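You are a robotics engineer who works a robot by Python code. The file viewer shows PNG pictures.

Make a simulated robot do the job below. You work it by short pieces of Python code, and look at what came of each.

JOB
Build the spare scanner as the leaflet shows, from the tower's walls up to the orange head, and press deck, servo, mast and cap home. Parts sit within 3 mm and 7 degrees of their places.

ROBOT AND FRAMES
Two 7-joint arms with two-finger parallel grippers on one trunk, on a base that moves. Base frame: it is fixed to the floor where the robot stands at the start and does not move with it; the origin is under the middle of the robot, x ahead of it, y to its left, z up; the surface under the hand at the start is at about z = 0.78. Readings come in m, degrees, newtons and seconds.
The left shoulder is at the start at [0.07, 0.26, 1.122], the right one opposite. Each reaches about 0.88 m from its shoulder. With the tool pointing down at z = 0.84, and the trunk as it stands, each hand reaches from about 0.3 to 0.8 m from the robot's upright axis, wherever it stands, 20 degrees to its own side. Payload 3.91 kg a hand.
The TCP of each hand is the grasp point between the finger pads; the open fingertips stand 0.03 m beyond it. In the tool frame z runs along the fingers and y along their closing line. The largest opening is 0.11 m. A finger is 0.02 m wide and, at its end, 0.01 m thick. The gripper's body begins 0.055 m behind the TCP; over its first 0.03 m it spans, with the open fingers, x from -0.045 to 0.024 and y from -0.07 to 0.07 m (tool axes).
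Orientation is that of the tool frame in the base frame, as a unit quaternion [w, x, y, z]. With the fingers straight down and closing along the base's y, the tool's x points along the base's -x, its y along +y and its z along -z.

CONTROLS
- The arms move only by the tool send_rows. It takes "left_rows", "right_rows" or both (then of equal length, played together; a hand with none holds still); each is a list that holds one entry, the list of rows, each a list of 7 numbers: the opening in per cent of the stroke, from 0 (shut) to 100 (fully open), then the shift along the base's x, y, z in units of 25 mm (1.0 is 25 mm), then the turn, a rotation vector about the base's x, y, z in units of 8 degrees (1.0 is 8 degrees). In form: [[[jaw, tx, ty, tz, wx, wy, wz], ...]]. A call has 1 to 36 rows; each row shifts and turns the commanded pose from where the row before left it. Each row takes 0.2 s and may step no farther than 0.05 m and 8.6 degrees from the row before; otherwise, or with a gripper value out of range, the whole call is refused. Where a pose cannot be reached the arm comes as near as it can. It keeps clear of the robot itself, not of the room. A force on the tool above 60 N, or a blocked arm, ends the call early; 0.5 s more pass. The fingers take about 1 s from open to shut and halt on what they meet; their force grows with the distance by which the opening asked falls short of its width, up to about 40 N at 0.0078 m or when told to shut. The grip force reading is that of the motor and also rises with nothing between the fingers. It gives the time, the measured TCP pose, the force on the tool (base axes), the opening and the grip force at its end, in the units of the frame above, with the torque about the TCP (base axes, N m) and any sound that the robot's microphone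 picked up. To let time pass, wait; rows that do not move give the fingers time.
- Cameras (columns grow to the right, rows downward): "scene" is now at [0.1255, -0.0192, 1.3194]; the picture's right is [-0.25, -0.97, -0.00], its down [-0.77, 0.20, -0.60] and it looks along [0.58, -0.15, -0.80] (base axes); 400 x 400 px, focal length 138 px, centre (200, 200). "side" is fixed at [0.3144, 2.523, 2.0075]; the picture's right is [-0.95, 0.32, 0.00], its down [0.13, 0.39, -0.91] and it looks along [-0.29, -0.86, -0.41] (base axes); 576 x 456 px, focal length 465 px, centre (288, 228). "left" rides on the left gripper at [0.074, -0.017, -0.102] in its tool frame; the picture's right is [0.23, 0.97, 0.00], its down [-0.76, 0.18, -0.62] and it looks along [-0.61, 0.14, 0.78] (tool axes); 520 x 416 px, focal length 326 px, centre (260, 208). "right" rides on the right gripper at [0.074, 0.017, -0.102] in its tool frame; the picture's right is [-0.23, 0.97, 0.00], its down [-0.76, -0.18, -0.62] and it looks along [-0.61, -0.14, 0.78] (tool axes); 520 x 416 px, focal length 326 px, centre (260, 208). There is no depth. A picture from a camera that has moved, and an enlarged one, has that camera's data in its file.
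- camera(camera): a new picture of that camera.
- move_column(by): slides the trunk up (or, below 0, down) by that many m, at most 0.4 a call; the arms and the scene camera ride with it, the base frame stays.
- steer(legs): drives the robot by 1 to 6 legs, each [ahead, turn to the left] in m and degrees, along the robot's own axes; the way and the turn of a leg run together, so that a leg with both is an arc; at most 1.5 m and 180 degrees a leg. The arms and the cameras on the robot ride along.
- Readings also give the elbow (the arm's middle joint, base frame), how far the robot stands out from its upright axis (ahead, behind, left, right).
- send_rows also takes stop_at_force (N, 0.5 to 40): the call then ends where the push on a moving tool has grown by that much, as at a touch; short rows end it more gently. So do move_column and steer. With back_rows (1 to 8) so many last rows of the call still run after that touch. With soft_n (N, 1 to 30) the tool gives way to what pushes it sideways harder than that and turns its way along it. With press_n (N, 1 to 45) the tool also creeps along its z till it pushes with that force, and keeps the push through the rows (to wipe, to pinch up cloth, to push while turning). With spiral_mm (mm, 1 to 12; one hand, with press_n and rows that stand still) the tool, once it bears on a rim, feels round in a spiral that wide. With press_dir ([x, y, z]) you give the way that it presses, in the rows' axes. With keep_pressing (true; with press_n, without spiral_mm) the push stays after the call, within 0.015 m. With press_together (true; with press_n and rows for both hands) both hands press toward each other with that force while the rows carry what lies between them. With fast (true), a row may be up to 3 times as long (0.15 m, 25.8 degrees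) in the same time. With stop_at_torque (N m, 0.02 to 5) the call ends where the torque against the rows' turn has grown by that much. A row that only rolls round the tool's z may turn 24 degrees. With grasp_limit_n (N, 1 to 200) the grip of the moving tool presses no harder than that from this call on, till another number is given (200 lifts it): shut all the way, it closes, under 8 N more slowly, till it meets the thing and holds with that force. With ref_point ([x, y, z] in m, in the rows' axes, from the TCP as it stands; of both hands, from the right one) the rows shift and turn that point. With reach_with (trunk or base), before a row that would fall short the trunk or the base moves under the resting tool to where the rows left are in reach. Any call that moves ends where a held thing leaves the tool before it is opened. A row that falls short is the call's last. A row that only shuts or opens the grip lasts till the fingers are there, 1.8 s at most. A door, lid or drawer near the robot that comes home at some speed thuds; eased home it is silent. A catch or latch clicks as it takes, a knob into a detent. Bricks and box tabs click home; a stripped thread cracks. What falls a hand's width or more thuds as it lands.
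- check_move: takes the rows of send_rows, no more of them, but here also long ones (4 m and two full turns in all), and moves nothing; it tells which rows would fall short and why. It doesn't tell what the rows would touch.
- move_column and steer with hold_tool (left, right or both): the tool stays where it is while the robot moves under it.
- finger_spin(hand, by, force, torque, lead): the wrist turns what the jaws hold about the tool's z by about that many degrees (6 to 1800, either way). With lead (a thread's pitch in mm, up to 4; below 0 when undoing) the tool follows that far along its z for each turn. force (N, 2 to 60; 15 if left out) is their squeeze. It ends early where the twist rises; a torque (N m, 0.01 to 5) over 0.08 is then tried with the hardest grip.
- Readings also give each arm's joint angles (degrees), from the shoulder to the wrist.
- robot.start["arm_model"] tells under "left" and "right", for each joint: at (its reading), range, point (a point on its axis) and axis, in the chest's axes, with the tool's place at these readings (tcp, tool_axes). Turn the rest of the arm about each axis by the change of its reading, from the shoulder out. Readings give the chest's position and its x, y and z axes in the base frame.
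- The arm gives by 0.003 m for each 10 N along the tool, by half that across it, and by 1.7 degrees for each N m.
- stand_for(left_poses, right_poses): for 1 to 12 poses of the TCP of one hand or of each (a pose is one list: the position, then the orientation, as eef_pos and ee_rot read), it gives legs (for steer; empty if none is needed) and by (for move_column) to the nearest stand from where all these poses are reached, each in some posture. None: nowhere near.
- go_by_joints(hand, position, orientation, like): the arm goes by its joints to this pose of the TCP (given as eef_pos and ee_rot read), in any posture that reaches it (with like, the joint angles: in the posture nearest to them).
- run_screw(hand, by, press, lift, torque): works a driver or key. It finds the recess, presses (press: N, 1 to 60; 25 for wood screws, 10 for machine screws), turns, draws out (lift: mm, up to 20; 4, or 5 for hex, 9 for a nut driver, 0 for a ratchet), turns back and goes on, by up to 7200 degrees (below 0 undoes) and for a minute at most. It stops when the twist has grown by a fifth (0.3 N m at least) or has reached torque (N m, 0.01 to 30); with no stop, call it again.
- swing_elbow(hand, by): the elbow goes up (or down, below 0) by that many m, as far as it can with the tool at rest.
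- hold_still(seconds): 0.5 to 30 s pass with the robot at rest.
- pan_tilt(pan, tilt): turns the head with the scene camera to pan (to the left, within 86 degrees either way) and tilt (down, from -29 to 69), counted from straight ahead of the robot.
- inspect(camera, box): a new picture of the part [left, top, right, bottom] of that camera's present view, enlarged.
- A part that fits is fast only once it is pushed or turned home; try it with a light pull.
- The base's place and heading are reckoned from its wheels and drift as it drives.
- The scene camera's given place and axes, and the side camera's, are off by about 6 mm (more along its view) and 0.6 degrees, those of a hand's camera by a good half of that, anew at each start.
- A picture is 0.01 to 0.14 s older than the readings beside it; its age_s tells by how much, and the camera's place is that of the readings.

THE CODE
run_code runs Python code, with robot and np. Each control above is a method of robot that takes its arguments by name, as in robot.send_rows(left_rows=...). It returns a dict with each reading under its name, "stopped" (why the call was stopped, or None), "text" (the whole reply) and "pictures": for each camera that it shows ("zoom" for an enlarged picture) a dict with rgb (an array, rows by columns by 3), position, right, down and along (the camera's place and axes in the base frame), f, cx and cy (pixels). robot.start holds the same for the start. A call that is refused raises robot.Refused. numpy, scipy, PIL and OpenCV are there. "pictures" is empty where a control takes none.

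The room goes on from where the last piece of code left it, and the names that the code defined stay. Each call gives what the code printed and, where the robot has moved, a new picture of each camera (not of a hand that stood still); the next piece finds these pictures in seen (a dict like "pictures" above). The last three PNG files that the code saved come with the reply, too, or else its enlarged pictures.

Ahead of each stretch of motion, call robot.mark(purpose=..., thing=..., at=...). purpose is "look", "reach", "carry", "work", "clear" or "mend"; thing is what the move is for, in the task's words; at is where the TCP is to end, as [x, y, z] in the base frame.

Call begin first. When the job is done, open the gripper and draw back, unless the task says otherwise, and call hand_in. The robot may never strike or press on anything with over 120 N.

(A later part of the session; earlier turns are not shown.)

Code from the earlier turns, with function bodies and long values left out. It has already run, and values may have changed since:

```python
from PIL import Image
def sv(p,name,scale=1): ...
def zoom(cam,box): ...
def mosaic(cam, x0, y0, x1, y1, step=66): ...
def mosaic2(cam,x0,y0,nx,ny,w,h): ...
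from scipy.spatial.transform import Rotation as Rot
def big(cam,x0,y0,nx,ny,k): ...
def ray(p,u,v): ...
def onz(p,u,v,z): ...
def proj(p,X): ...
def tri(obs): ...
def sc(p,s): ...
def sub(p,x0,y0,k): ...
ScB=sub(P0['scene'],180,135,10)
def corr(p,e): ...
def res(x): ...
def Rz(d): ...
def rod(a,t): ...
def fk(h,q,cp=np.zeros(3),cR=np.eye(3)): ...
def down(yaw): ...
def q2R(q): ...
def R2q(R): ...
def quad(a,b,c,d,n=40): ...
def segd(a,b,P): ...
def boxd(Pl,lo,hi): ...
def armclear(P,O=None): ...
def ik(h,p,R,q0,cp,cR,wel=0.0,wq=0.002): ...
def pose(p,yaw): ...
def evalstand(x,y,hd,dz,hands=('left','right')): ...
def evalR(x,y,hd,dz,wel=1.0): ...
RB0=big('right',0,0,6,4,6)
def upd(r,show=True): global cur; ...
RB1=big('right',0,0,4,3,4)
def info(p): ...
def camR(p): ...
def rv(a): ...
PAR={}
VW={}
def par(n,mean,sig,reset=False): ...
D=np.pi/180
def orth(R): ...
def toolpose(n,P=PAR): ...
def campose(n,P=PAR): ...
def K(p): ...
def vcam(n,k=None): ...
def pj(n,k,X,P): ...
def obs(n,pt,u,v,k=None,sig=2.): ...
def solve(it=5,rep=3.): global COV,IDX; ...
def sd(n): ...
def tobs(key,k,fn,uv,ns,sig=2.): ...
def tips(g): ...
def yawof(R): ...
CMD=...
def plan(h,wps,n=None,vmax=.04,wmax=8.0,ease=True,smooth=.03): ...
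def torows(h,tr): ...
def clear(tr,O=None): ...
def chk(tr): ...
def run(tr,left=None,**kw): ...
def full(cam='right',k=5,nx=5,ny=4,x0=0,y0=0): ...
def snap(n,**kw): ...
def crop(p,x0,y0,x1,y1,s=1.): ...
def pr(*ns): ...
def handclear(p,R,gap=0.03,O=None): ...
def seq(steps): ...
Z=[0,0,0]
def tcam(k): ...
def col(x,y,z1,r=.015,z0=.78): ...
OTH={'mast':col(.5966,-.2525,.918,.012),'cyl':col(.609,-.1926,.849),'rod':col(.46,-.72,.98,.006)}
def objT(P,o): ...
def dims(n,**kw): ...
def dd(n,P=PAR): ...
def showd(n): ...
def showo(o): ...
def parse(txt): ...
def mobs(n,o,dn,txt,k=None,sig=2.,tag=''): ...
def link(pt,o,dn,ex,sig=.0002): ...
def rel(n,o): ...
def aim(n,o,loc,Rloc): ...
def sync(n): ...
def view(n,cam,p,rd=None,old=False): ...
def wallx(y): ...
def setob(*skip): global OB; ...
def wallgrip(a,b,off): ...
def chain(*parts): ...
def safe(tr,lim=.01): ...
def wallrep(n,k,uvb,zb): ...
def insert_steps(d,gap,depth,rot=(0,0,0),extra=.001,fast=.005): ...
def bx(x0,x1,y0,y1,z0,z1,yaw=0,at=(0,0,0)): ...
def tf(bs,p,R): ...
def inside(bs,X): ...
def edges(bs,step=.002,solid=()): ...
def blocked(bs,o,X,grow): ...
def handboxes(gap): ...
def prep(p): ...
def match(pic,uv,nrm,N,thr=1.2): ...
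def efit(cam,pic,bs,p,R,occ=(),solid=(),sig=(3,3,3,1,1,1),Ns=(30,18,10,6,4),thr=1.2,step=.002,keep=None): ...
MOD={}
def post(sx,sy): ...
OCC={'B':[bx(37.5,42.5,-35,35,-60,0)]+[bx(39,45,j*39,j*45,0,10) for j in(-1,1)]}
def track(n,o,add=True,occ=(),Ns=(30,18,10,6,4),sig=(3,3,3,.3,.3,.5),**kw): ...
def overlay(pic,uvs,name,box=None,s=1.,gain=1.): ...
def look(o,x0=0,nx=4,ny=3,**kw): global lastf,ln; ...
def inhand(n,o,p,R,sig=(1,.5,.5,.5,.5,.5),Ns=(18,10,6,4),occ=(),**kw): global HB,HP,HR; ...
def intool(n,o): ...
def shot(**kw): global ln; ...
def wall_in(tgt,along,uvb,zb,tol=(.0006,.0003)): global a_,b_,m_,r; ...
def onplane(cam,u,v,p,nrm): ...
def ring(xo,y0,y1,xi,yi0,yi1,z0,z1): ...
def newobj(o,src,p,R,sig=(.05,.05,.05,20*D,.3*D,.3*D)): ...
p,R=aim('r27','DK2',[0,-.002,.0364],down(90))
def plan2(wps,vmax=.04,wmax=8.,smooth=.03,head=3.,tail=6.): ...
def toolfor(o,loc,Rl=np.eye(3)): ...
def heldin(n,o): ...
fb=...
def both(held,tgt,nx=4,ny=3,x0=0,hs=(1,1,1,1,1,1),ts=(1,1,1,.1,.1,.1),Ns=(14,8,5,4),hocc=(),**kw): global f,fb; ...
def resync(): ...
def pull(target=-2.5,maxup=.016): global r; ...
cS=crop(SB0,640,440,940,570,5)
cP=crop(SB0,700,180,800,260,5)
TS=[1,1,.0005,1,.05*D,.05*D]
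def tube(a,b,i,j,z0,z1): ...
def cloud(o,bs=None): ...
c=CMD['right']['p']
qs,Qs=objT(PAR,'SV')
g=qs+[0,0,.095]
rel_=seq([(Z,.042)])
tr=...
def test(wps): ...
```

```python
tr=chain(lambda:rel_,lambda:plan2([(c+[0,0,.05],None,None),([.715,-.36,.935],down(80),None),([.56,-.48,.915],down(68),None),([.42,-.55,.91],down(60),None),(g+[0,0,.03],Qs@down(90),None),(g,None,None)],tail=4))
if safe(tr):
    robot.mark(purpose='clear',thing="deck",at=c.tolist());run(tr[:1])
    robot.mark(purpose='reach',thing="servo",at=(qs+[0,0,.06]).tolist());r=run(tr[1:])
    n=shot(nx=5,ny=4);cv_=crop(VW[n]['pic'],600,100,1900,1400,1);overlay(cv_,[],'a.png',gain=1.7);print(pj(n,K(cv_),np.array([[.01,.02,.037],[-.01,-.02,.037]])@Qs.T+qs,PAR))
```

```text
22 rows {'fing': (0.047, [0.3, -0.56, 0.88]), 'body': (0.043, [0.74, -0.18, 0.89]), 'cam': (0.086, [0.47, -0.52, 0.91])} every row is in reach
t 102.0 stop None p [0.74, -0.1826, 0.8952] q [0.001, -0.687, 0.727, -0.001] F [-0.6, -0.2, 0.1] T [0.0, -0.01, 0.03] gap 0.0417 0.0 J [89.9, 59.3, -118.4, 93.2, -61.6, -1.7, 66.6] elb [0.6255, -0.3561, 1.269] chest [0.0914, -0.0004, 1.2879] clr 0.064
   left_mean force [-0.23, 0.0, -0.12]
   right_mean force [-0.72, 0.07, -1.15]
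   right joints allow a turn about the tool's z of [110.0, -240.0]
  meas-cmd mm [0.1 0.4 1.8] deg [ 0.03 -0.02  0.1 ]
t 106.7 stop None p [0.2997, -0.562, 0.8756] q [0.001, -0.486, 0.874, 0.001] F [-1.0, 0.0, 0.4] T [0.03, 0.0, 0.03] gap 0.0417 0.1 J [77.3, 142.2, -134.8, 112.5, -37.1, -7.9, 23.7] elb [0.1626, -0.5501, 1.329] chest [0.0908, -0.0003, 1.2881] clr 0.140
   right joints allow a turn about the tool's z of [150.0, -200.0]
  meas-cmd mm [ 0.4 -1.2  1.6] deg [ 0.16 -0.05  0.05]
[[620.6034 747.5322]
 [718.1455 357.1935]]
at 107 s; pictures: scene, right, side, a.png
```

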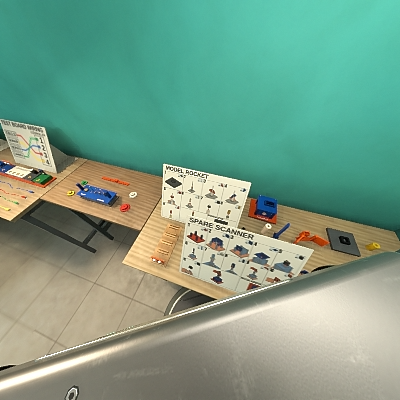

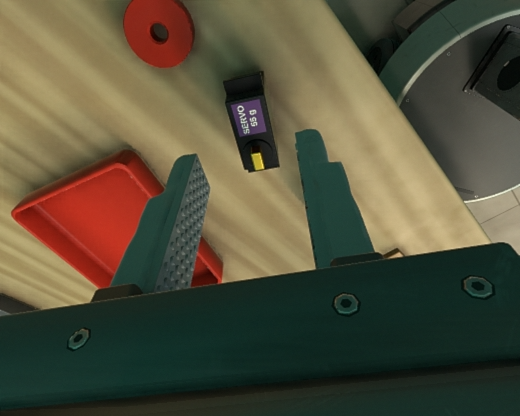

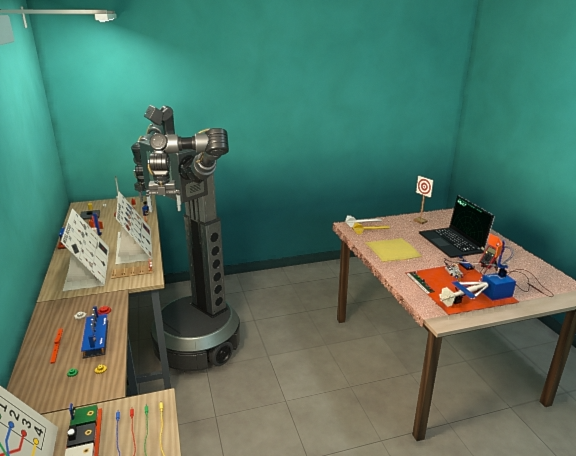

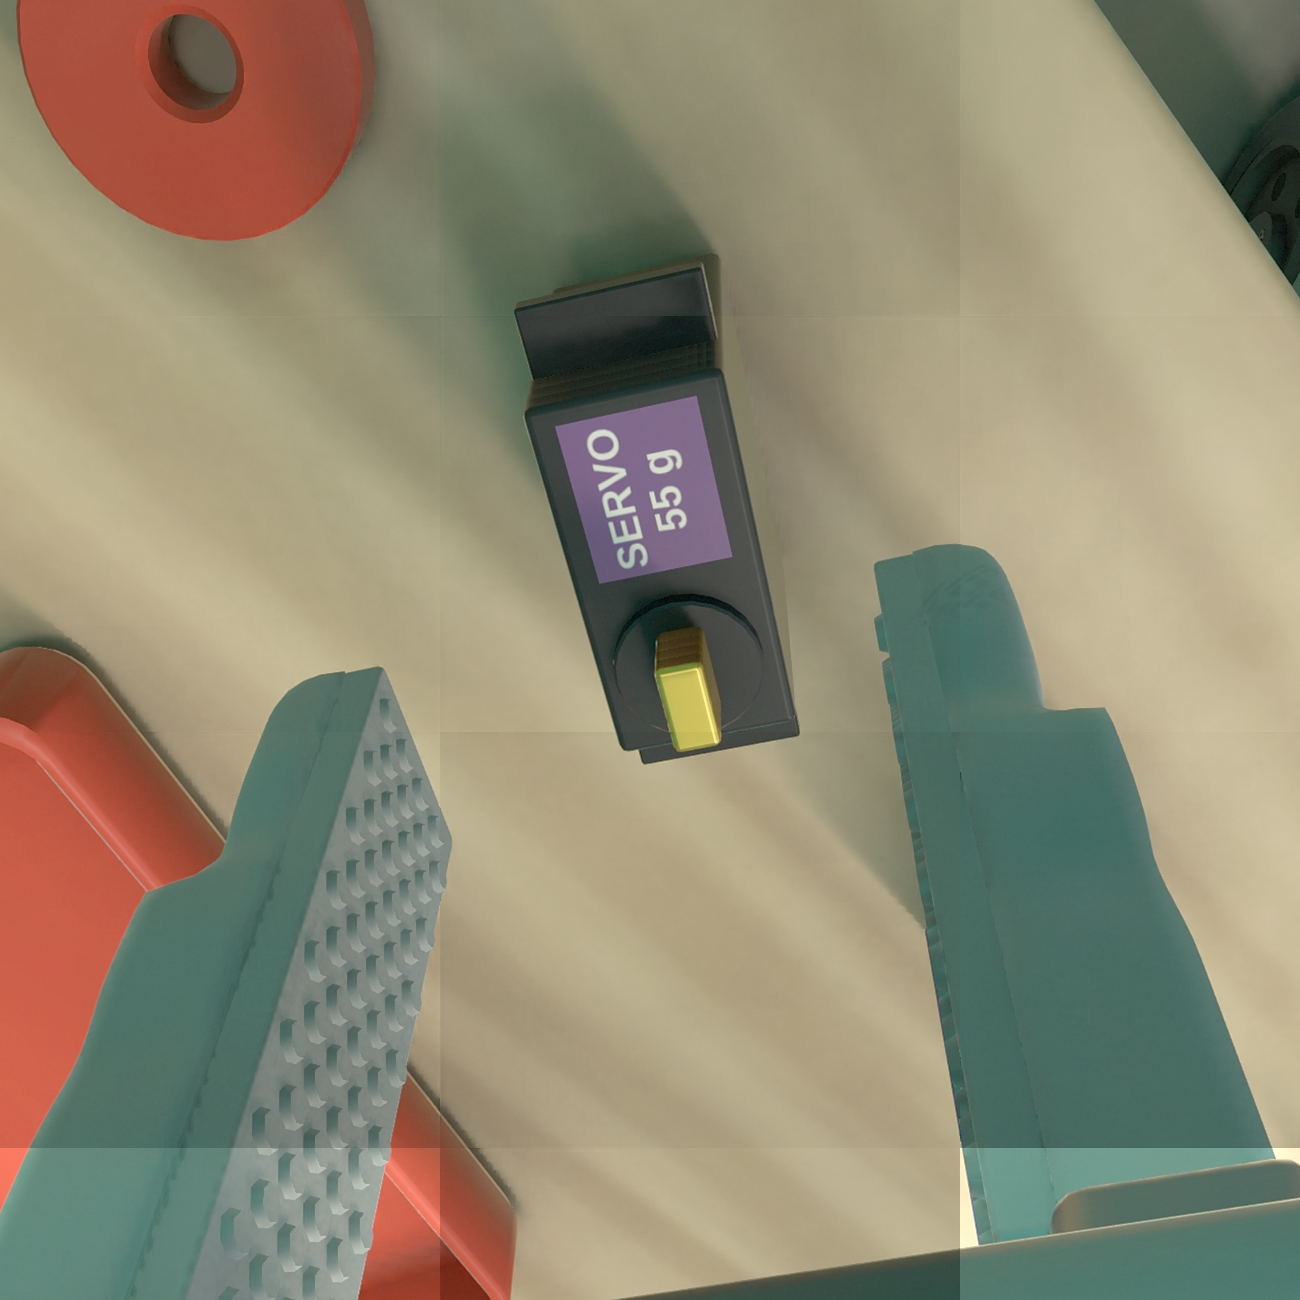

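```python
SB4=big('scene',235,175,2,1,6);view('s4','scene',SB4)
del PAR['dS'];dims('dS',a=(10,.2),b=(20,.2),h=(37,5),f=(9.5,2),F=(27,3),g=(29,5),k=(47,5),m=(2.5,1),n=(5,1),c=(10,.3))
mobs(ln,'SV','dS','a,-b,h:524,411;-a,-b,h:721,368;-a,b,h:795,715;a,b,h:622,752;f,-F,g:514,309;-f,-F,g:703,267;-f,F,g:800,735;f,F,g:643,765;-a,-b,0:718,252;a,-b,0:553,290;m,c-n,k:656,669;-m,c-n,k:703,660;-m,c+n,k:721,744;m,c+n,k:677,753',K(cv_))
solve();showo('SV');showd('dS');sync(ln)
def mm(n):return {k:v*1e3 for k,v in dd(n).items()}
def svmod():
    d=mm('dS');MOD['SV']=[bx(-d['a'],d['a'],-d['b'],d['b'],0,d['h'])]+[bx(-d['f'],d['f'],s_*d['b'],s_*d['F'],d['g']-2.5,d['g']) for s_ in(-1,1)]+[bx(-d['m'],d['m'],d['c']-d['n'],d['c']+d['n'],d['h']+2,d['k'])]
svmod()
p,R=aim(ln,'SV',[0,0,.060],down(90))
robot.mark(purpose='reach',thing="servo",at=p.tolist());r=run(plan2([(p,R,.034)],tail=6))
n=look('SV',sig=(2,2,2,.2,.2,1),Ns=(20,12,8,5,4));print(rel(n,'SV'))
cv_=crop(VW[n]['pic'],900,300,1600,1100,1);overlay(VW[n]['pic'],[lastf[0]['uv']],'a.png',(900,300,1600,1100),1.2,1.7)
```

```text
Traceback (most recent call last):
  File "code64", line 3, in <module>
    del PAR['dS'];dims('dS',a=(10,.2),b=(20,.2),h=(37,5),f=(9.5,2),F=(27,3),g=(29,5),k=(47,5),m=(2.5,1),n=(5,1),c=(10,.3))
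                  ~~~~^^^^^^^^^^^^^^^^^^^^^^^^^^^^^^^^^^^^^^^^^^^^^^^^^^^^^^^^^^^^^^^^^^^^^^^^^^^^^^^^^^^^^^^^^^^^^^^^^^^^
TypeError: dims() got multiple values for argument 'n'
at 107 s; pictures: 750_zoom.png, 751_zoom.png
```

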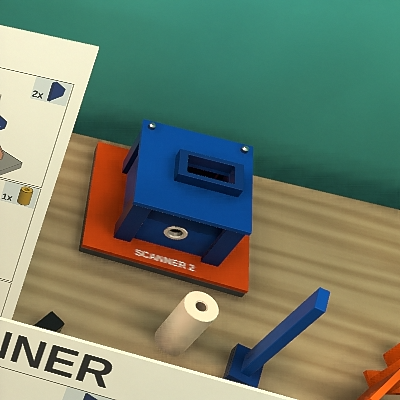

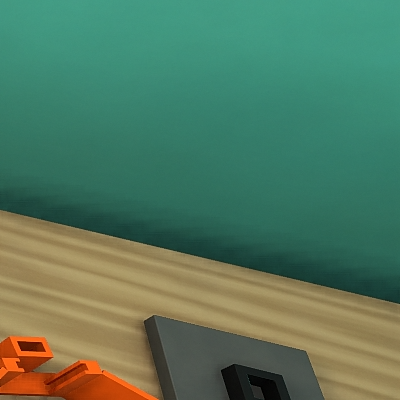

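```python
dims('dS',a=(10,.2),b=(20,.2),h=(37,5),f=(9.5,2),F=(27,3),g=(29,5),k=(47,5),m=(2.5,1),l=(5,1),c=(10,.3))
mobs(ln,'SV','dS','a,-b,h:524,411;-a,-b,h:721,368;-a,b,h:795,715;a,b,h:622,752;f,-F,g:514,309;-f,-F,g:703,267;-f,F,g:800,735;f,F,g:643,765;-a,-b,0:718,252;a,-b,0:553,290;m,c-l,k:656,669;-m,c-l,k:703,660;-m,c+l,k:721,744;m,c+l,k:677,753',K(cv_))
solve();showo('SV');showd('dS');sync(ln)
def mm(n):return {k:v*1e3 for k,v in dd(n).items()}
def svmod():
    d=mm('dS');MOD['SV']=[bx(-d['a'],d['a'],-d['b'],d['b'],0,d['h'])]+[bx(-d['f'],d['f'],s_*d['b'],s_*d['F'],d['g']-2.5,d['g']) for s_ in(-1,1)]+[bx(-d['m'],d['m'],d['c']-d['l'],d['c']+d['l'],d['h']+2,d['k'])]
svmod()
p,R=aim(ln,'SV',[0,0,.060],down(90))
robot.mark(purpose='reach',thing="servo",at=p.tolist());r=run(plan2([(p,R,.034)],tail=6))
n=look('SV',sig=(2,2,2,.2,.2,1),Ns=(20,12,8,5,4));print(rel(n,'SV'))
cv_=crop(VW[n]['pic'],900,300,1600,1100,1.2);overlay(VW[n]['pic'],[lastf[0]['uv']],'a.png',(900,300,1600,1100),1.2,1.7)
```

```text
right mount mm [ 4.65 -2.68  5.21] deg [-0.18 -0.04 -0.23] sd [0.03 0.03 0.03 0.01 0.01 0.01]
SV [ 0.2994 -0.5603  0.779 ] yaw,tilt [-32.46  -0.01   0.  ] sd [0.47 0.53 0.44 0.17 0.05 0.05]
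dS {'a': (9.77, 0.08), 'b': (19.82, 0.11), 'h': (36.85, 0.41), 'f': (9.47, 0.11), 'F': (26.98, 0.14), 'g': (28.79, 0.43), 'k': (46.81, 0.55), 'm': (2.4, 0.1), 'l': (5.05, 0.12), 'c': (10.14, 0.24)}
shift mm [  0.1    1.65 -36.27] turn [-0.16  0.04 -0.59]
t 108.0 stop None p [0.2986, -0.5599, 0.8366] q [0.0, -0.481, 0.877, 0.002] F [0.4, 0.8, 0.6] T [0.0, 0.01, -0.01] gap 0.0341 0.0 J [83.6, 140.7, -140.9, 108.2, -35.6, -9.8, 22.4] elb [0.1656, -0.5502, 1.2958] chest [0.0914, -0.0006, 1.2881] clr 0.105
   right joints allow a turn about the tool's z of [150.0, -190.0]
  meas-cmd mm [-0.8  0.4 -2.4] deg [ 0.21  0.11 -0.06]
  efit vis 157 ok 148 good 140 rms 1.19 shift [-1.5   0.01  0.76] [-0.02  0.09 -0.03]
right mount mm [ 4.65 -2.68  5.21] deg [-0.18 -0.04 -0.23] sd [0.03 0.03 0.03 0.01 0.01 0.01]
  view r36 reading error mm [-0.86 -0.05  0.5 ]
(array([0.0002, 0.0005, 0.0572]), array([[-0.0009, -1.    , -0.0026],
       [-1.    ,  0.0009,  0.0022],
       [-0.0022,  0.0026, -1.    ]]))
at 108 s; pictures: scene, right, side, a.png
```

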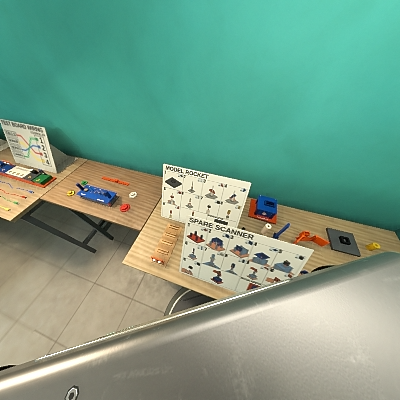

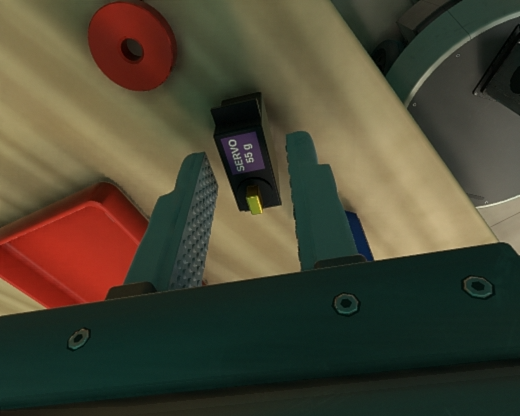

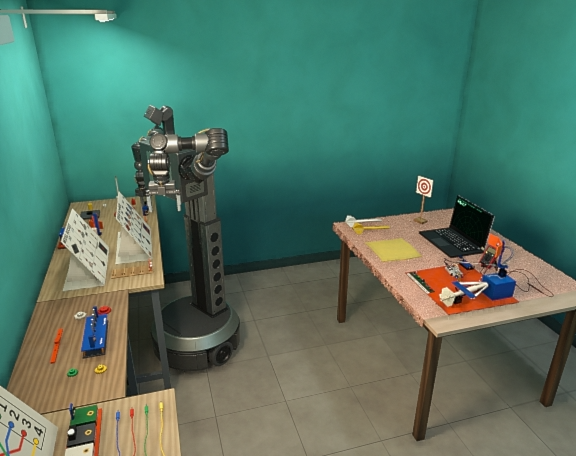

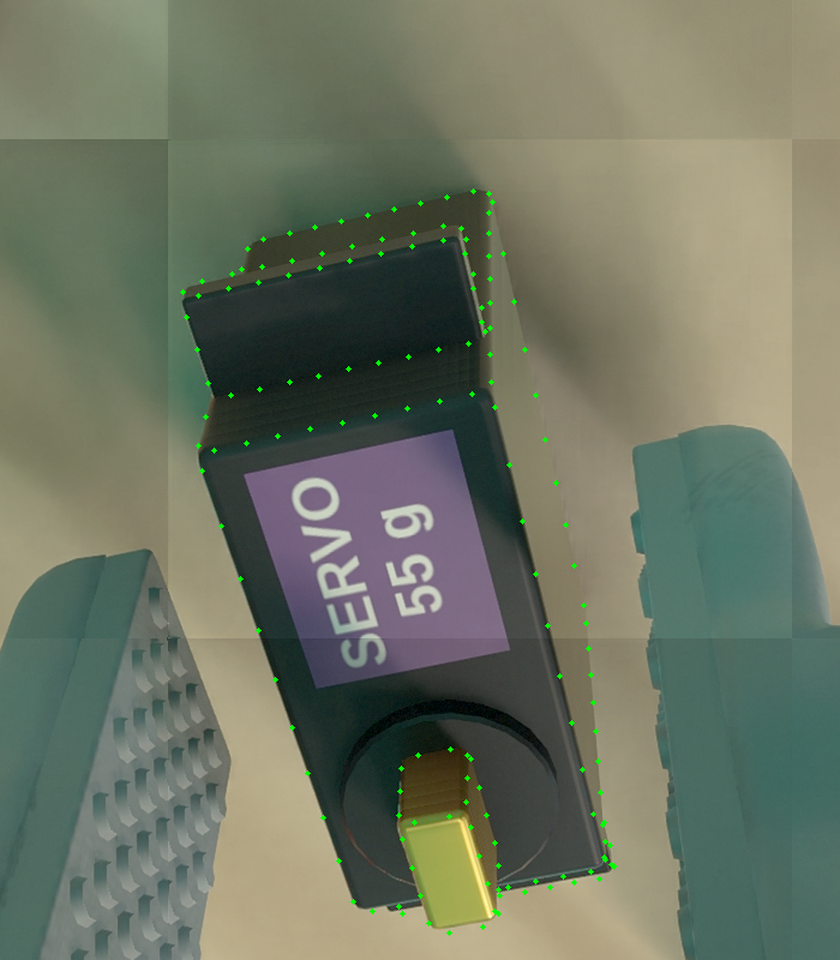

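```python
p0,R0=intool(ln,'SV')
tr=seq([([0,0,.002],.03),([0,0,.0012],.025),(Z,.024),(Z,0)])
robot.mark(purpose='reach',thing="servo",at=tr[-1][0].tolist());r=run(tr)
n=shot(nx=4,ny=3);f=inhand(n,'SV',p0*[1,0,1]+[0,0,.003],R0,sig=(2,1,3,.4,.4,1),Ns=(24,14,8,5,4))
overlay(VW[n]['pic'],[f['uv']],'a.png',(900,300,1600,1100),.9,1.7)
newobj('T',None,*objT(PAR,'B'),(.002,.002,.002,.5*D,.3*D,.3*D));MOD['T']=MOD['DK'];OCC['B']+=MOD['DK']
sync(n);c=CMD['right']['p'];HELD=([-.028,-.01,.013],[.028,.01,.062]);setob()
tg,Rg=toolfor('T',[0,-.01,.0154+.009])
tr=plan2([(c+[0,0,.07],None,None),([.42,-.55,.925],down(60),None),([.56,-.49,.93],down(68),None),([.72,-.38,.95],down(80),None),(tg+[0,-.015,.03],Rg,None),(tg,None,None)]);safe(tr)
```

```text
t 109.2 stop None p [0.2991, -0.5593, 0.8401] q [0.0, -0.481, 0.877, 0.002] F [-0.1, 0.3, 0.1] T [0.02, 0.01, 0.02] gap 0.0189 40.2 J [83.0, 140.8, -140.4, 108.6, -35.7, -9.6, 22.6] elb [0.1619, -0.552, 1.3012] chest [0.0914, -0.0007, 1.288] clr 0.108
   left_mean force [-0.08, 0.05, -0.18]
   right_mean force [0.0, -0.08, 0.14]
   right joints allow a turn about the tool's z of [150.0, -200.0]
  meas-cmd mm [-0.2  0.6  0.4] deg [0.02 0.03 0.02]
  efit vis 111 ok 110 good 106 rms 1.13 shift [-0.25 -0.1   0.85] [-0.12  0.15  0.03]
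  in hand [ 0.3882 -0.0972 61.0189] [[-0.0004, -1.0, -0.0048], [-1.0, 0.0004, 0.0005], [-0.0005, 0.0048, -1.0]]
23 rows {'fing': (0.04, [0.74, -0.19, 0.94]), 'body': (0.043, [0.74, -0.21, 0.96]), 'cam': (0.083, [0.48, -0.52, 0.93]), 'held': (0.008, [0.74, -0.19, 0.94])} every row is in reach
at 109 s; pictures: scene, right, side, a.png
```

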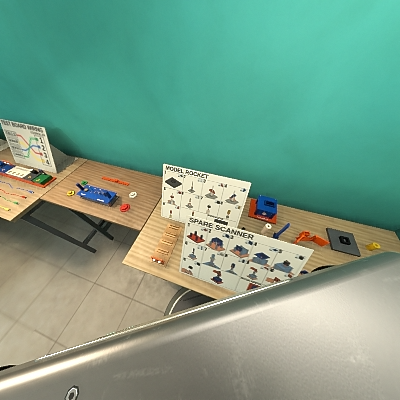

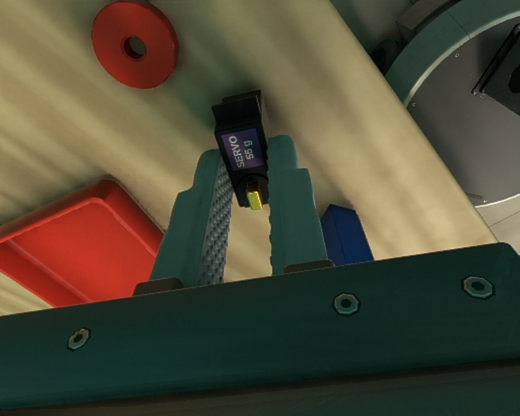

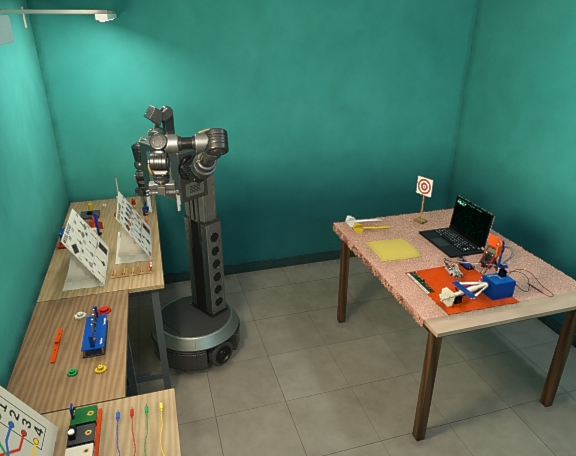

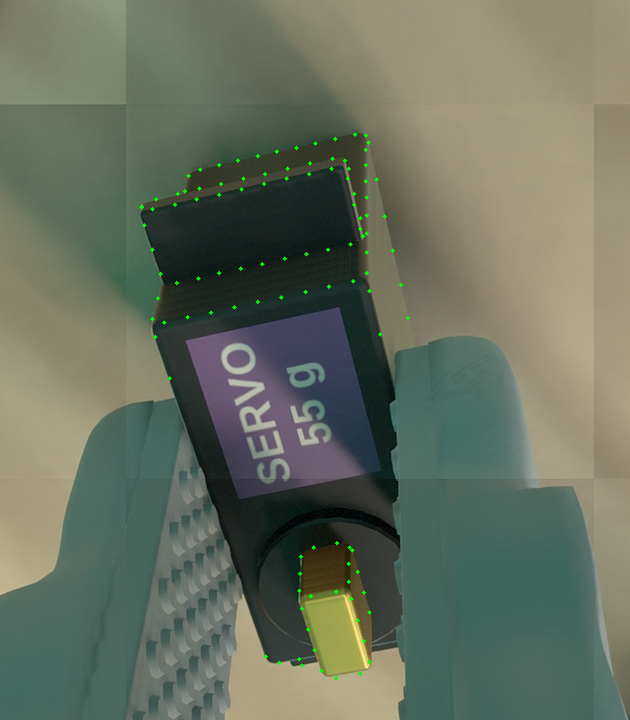

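```python
robot.mark(purpose='carry',thing="servo",at=tg.tolist());r=run(tr)
hp,hw=both('SV','T',hs=(1,.5,.5,.3,.3,.5),ts=(2,2,2,.3,.3,.5),Ns=(20,12,8,5,4))
f2=track(ln,'B',Ns=(14,8,5,4),sig=(1,1,1,.1,.1,.1));solve(3);sync(ln);showo('T');showo('B');hp,hw=heldin(ln,'T')
overlay(VW[ln]['pic'],[f['uv'],fb['uv'],f2['uv']],'a.png',(400,0,2000,1248),.65,1.4)
```

```text
t 114.1 stop None p [0.7398, -0.1945, 0.9408] q [0.0, -0.689, 0.725, 0.0] F [-0.3, 0.7, -0.7] T [0.02, 0.0, 0.03] gap 0.0188 40.0 J [88.4, 64.0, -105.3, 95.9, -73.4, -2.4, 64.4] elb [0.612, -0.3806, 1.2737] chest [0.092, -0.0009, 1.289] clr 0.061
   right joints allow a turn about the tool's z of [110.0, -240.0]
  meas-cmd mm [0.3 0.2 1.1] deg [-0.28 -0.01  0.24]
  efit vis 111 ok 109 good 107 rms 1.07 shift [ 0.02  0.06 -0.01] [-0.05 -0.03 -0.08]
  in hand [ 0.4067 -0.0341 61.0064] [[-0.0018, -1.0, -0.0043], [-1.0, 0.0018, -0.0004], [0.0004, 0.0043, -1.0]]
  efit vis 187 ok 187 good 187 rms 1.07 shift [0.26 0.46 1.64] [-0.12  0.02 -0.06]
right mount mm [ 4.65 -2.69  5.21] deg [-0.18 -0.04 -0.23] sd [0.03 0.03 0.03 0.01 0.01 0.01]
  held part at mm [  0.25 -10.95  23.57] deg [-0.01 -0.05  0.34]
  efit vis 91 ok 90 good 89 rms 0.99 shift [0.4  0.61 0.17] [ 0.    0.02 -0.01]
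right mount mm [ 4.65 -2.69  5.21] deg [-0.18 -0.04 -0.23] sd [0.03 0.03 0.03 0.01 0.01 0.01]
T [ 0.7399 -0.1849  0.8556] yaw,tilt [-3.18 -0.2   0.01] sd [0.15 0.15 0.27 0.07 0.15 0.15]
B [ 0.7401 -0.1848  0.8543] yaw,tilt [-3.14  0.01 -0.  ] sd [0.13 0.13 0.14 0.02 0.02 0.02]
  held part at mm [  0.25 -10.95  23.57] deg [-0.01 -0.07  0.33]
at 114 s; pictures: scene, right, side, a.png
```

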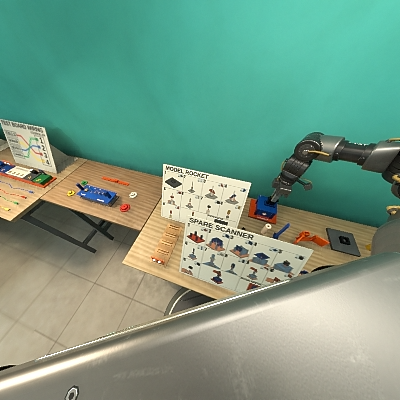

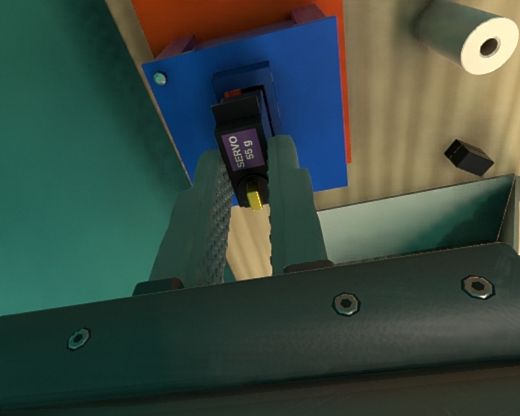

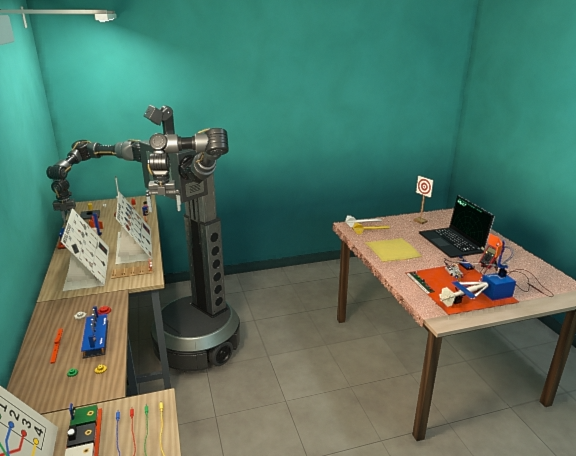

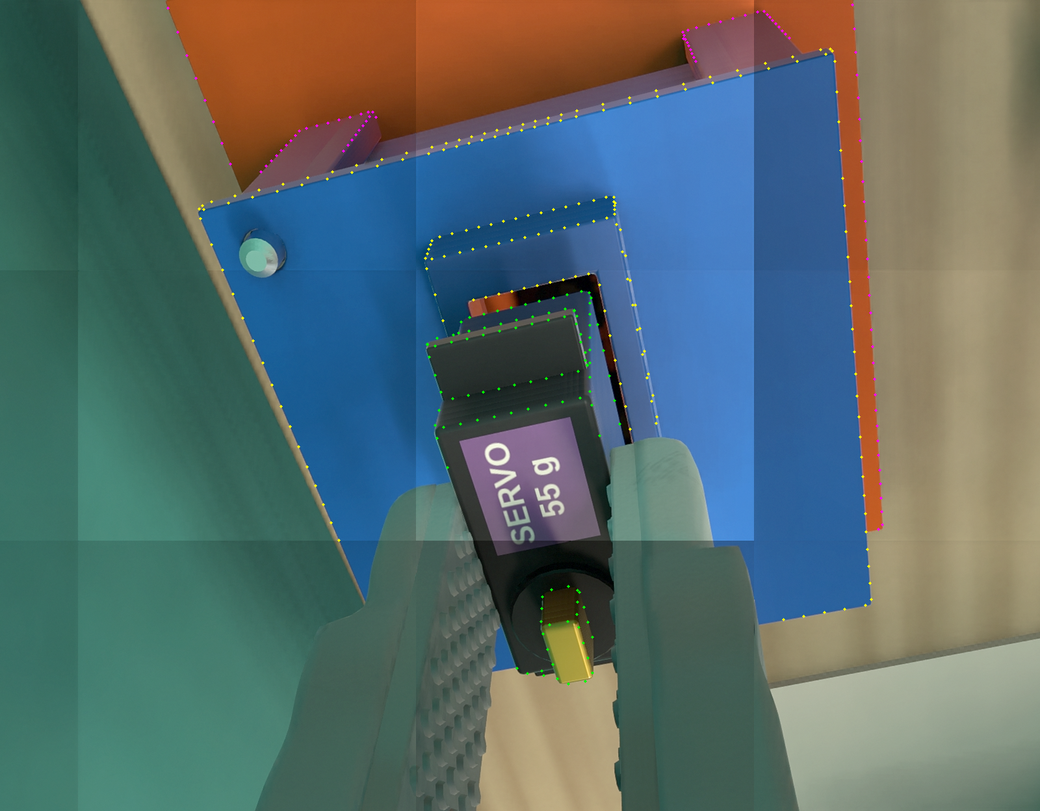

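```python
def approach(o,hp,hw,tgt,gain=1.):
    global r
    q,Q=objT(PAR,o);e=np.array(tgt)-hp;w=Q@(-hw)*.8
    R=CMD['right']['R'];arm=R@HP;comp=arm-rv(w*D)@arm
    d=Q@[e[0]*gain,e[1]*gain,0]+comp;h=-e[2]
    r=run(seq([(d*.7+[0,0,-h*.5],None,w),(d*.3+[0,0,-h*.35],None),([0,0,-h*.15],None)]))
approach('T',hp,hw,[0,-.00997,.0154+.002])
hp,hw=both('SV','T',hs=(.3,.3,.2,.1,.1,.2),ts=(2,2,2,.3,.3,.5))
overlay(VW[ln]['pic'],[],'a.png',(1000,300,1450,700),1.5,1.5)
```

```text
t 114.8 stop None p [0.739, -0.194, 0.9344] q [-0.001, -0.689, 0.725, 0.0] F [0.2, 1.0, -1.2] T [0.01, 0.05, 0.01] gap 0.0188 40.3 J [87.5, 63.8, -105.3, 95.7, -72.6, -2.8, 64.4] elb [0.6114, -0.3784, 1.278] chest [0.0921, -0.0007, 1.2889] clr 0.062
   right joints allow a turn about the tool's z of [110.0, -240.0]
  meas-cmd mm [-0.3  0.4  0.4] deg [-0.12  0.13  0.29]
  efit vis 111 ok 111 good 108 rms 1.17 shift [ 0.01  0.02 -0.01] [-0.01 -0.    0.01]
  in hand [ 0.4131 -0.0154 61.001 ] [[-0.0016, -1.0, -0.0043], [-1.0, 0.0017, -0.0006], [0.0006, 0.0043, -1.0]]
  efit vis 166 ok 165 good 163 rms 0.80 shift [ 0.3  -0.3   0.18] [-0.01 -0.09 -0.05]
right mount mm [ 4.65 -2.68  5.21] deg [-0.18 -0.04 -0.23] sd [0.03 0.03 0.03 0.01 0.01 0.01]
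  held part at mm [-0.6  -9.87 17.64] deg [-0.06  0.18  0.36]
at 115 s; pictures: scene, right, side, a.png
```

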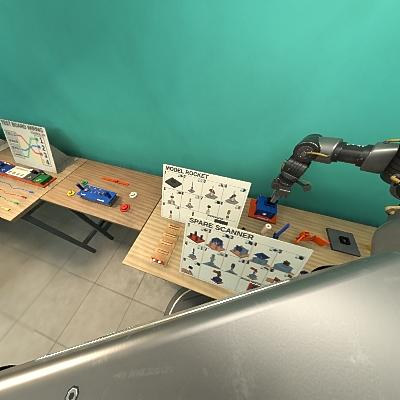

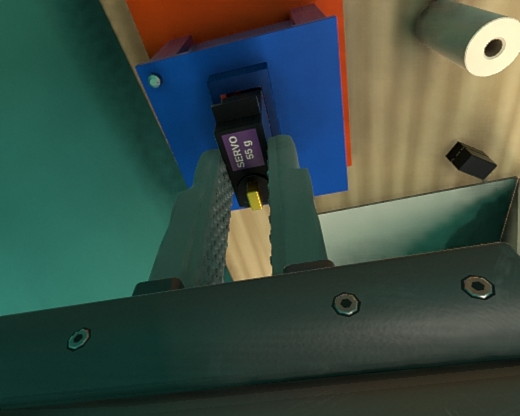

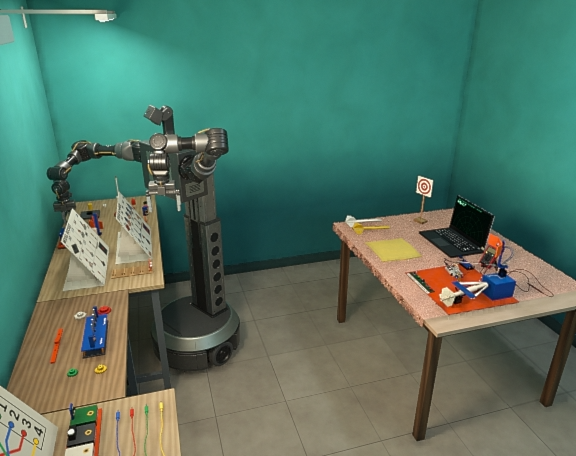

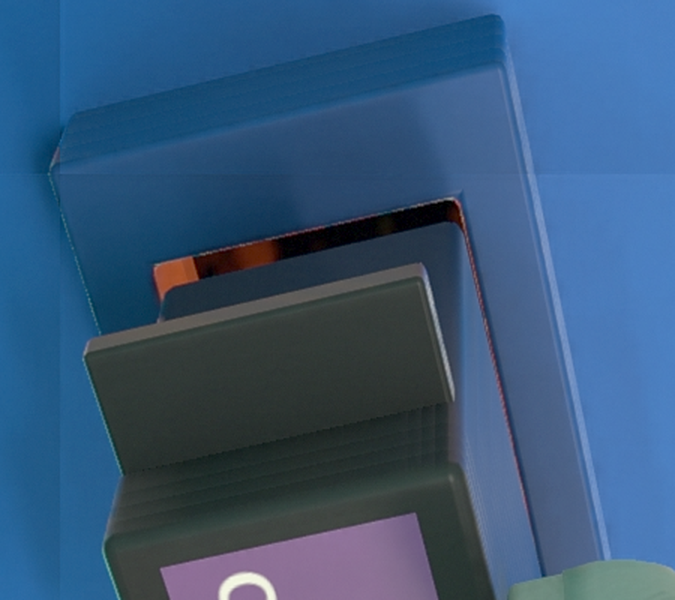

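```python
q,Q=objT(PAR,'T')
tr=seq([(Q@[.00045,-.0001,-.0004],None,(0,0,-.15)),([0,0,-.0006],None)]+[([0,0,-.0012],None)]*3+[([0,0,-.003],None)]+[([0,0,-.004],None)]*4+[([0,0,-.002],None)]*4)
robot.mark(purpose='carry',thing="servo",at=(tr[-1][0]+[0,0,.003]).tolist());r=run(tr,stop_at_force=10)
def socc(o):
    p,R=intool(ln,o);return tf(MOD[o],p,R)
n=shot(nx=4,ny=3);fb=track(n,'T',sig=(2,2,2,.3,.3,.5),Ns=(20,12,8,5,4));f2=track(n,'B',Ns=(20,12,8,5,4),sig=(1,1,1,.1,.1,.1));solve(3);sync(n)
f=inhand(n,'SV',HP,HR,sig=(.5,.3,1,.3,.3,.3),occ=socc('T'));hp,hw=heldin(n,'T');showo('T')
overlay(VW[ln]['pic'],[f['uv'],fb['uv']],'a.png',(800,250,1700,1150),.8,1.5)
```

```text
t 118.0 stop None p [0.7393, -0.1939, 0.9057] q [0.0, -0.685, 0.728, 0.001] F [0.5, -1.9, 7.7] T [0.02, 0.11, 0.02] gap 0.0188 39.7 J [83.6, 62.6, -105.6, 92.9, -68.8, -3.8, 63.2] elb [0.6131, -0.3716, 1.2564] chest [0.0906, -0.0008, 1.2896] clr 0.060
   right joints allow a turn about the tool's z of [110.0, -240.0]
   heard snap
  meas-cmd mm [-0.   0.5  3. ] deg [ 0.08 -0.02 -0.4 ]
  efit vis 158 ok 155 good 155 rms 0.67 shift [ 0.    0.72 -0.25] [ 0.15 -0.08 -0.05]
  efit vis 104 ok 104 good 99 rms 1.22 shift [-0.14  0.79 -0.21] [-0.01  0.03 -0.02]
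right mount mm [ 4.65 -2.69  5.21] deg [-0.18 -0.04 -0.23] sd [0.03 0.03 0.03 0.01 0.01 0.01]
  efit vis 76 ok 76 good 75 rms 1.19 shift [ 0.05 -0.01  0.06] [-0.02  0.05  0.01]
  in hand [ 0.464  -0.0281 61.0593] [[-0.0015, -1.0, -0.005], [-1.0, 0.0015, -0.0009], [0.0009, 0.005, -1.0]]
  held part at mm [ -0.16 -10.14 -10.62] deg [-0.14  0.23 -0.16]
T [ 0.7399 -0.1849  0.8555] yaw,tilt [-3.21 -0.08 -0.16] sd [0.13 0.13 0.18 0.04 0.09 0.09]
at 118 s; pictures: scene, right, side, a.png
```

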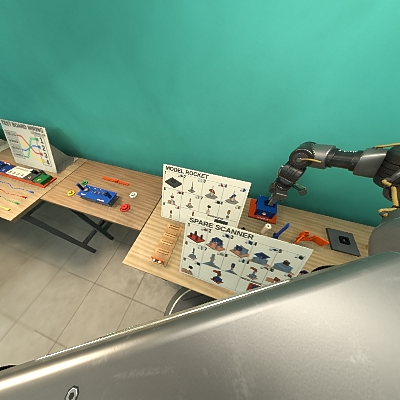

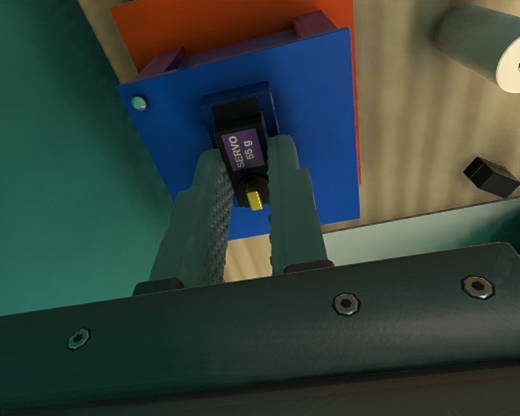

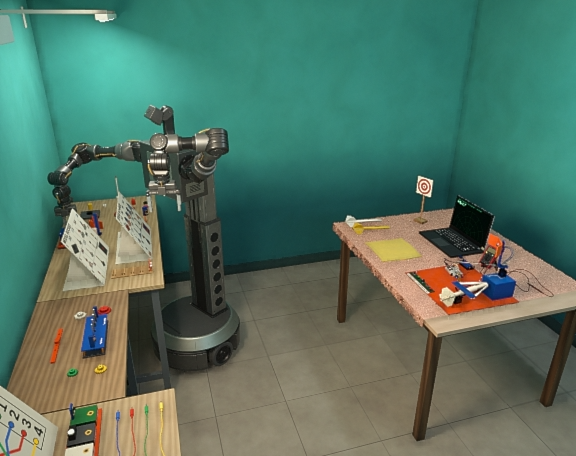

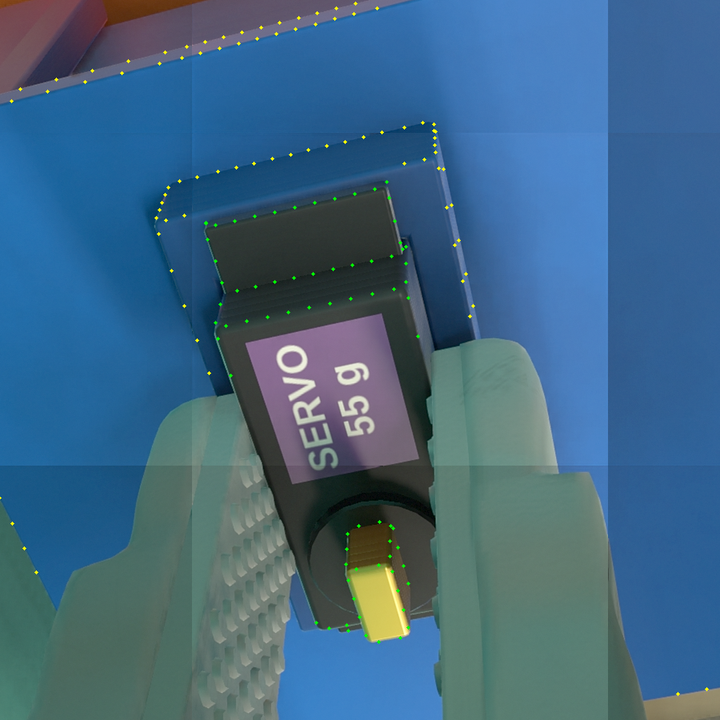

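```python
robot.mark(purpose='work',thing="servo",at=CMD['right']['p'].tolist())
r=run(seq([([0,0,-.0018],None)]*4+[(Z,None)]*3))
n=shot(nx=4,ny=3);fb=track(n,'T',add=False,sig=(2,2,2,.3,.3,.5),Ns=(20,12,8,5,4));f2=track(n,'B',add=False,Ns=(20,12,8,5,4),sig=(2,2,2,.1,.1,.1));print('deck over base',(fb['p']-f2['p'])*1e3)
r=run(seq([([0,0,.00195],None)]*6+[(Z,None)]*3))
if r['right_mean force'][2]>-2:pull(-3)
n=shot(nx=4,ny=3);fb=track(n,'T',sig=(2,2,2,.3,.3,.5),Ns=(20,12,8,5,4));f2=track(n,'B',Ns=(20,12,8,5,4),sig=(1,1,1,.1,.1,.1));solve(3);sync(n)
f=inhand(n,'SV',HP,HR,sig=(.5,.3,1,.3,.3,.3),occ=socc('T'));hp,hw=heldin(n,'T');showo('T')
cM=crop(RB0,1850,740,2250,1380,1.4);cM1=crop(RB1,1170,300,1370,600,3);cM2=crop(SB4,200,270,360,400,5)
im=Image.new('RGB',(1960,900));
for x_,c_ in((0,cM),(560,cM1),(1160,cM2)):im.paste(Image.fromarray((255*(c_['rgb']/255.)**.7).astype(np.uint8)),(x_,0))
im.save('a.png')
```

```text
t 119.5 stop None p [0.7392, -0.1938, 0.9056] q [0.002, -0.685, 0.729, 0.0] F [0.7, -5.2, 25.1] T [0.02, 0.12, 0.05] gap 0.0188 39.9 J [83.4, 62.5, -105.5, 92.6, -68.7, -4.0, 63.0] elb [0.6133, -0.3696, 1.2554] chest [0.0891, -0.0008, 1.2894] clr 0.061
   left_mean force [-0.02, -0.08, -0.48]
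   right_mean force [1.17, -6.53, 25.29]
   right joints allow a turn about the tool's z of [110.0, -240.0]
  meas-cmd mm [-0.   0.9  6.8] deg [ 0.08 -0.17 -0.12]
  efit vis 158 ok 155 good 155 rms 0.63 shift [-0.03  0.8   0.17] [ 0.11 -0.04 -0.05]
  efit vis 104 ok 103 good 99 rms 1.14 shift [-0.16  0.89  0.12] [-0.02  0.03 -0.02]
deck over base [-0.0918 -0.2702  1.3104]
t 121.4 stop None p [0.7393, -0.1938, 0.9057] q [0.001, -0.685, 0.728, 0.0] F [-0.1, -2.2, -2.2] T [0.04, -0.07, 0.01] gap 0.0188 40.0 J [83.5, 62.8, -105.3, 93.4, -69.1, -4.3, 63.5] elb [0.6142, -0.3744, 1.2589] chest [0.0915, 0.0001, 1.289] clr 0.061
   left_mean force [0.0, 0.15, 0.16]
   right_mean force [-0.4, -2.11, -2.52]
   right joints allow a turn about the tool's z of [110.0, -240.0]
  meas-cmd mm [ 0.1  0.9 -4.8] deg [ 0.   -0.09 -0.04]
  efit vis 158 ok 155 good 155 rms 0.62 shift [ 0.07  0.62 -0.05] [ 0.07 -0.02 -0.03]
  efit vis 104 ok 102 good 102 rms 1.12 shift [ 0.    0.62 -0.03] [-0.    0.03 -0.01]
right mount mm [ 4.65 -2.69  5.21] deg [-0.18 -0.04 -0.23] sd [0.03 0.03 0.03 0.01 0.01 0.01]
  efit vis 76 ok 75 good 75 rms 1.21 shift [ 0.01 -0.   -0.  ] [-0.04  0.02  0.04]
  in hand [ 0.4776 -0.0283 61.0564] [[-0.0008, -1.0, -0.0053], [-1.0, 0.0008, -0.0016], [0.0016, 0.0053, -1.0]]
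  held part at mm [ -0.07 -10.2  -10.64] deg [-0.26  0.15 -0.2 ]
T [ 0.7399 -0.1849  0.8555] yaw,tilt [-3.21 -0.05 -0.19] sd [0.13 0.13 0.16 0.04 0.07 0.08]
at 121 s; pictures: scene, side, a.png
```

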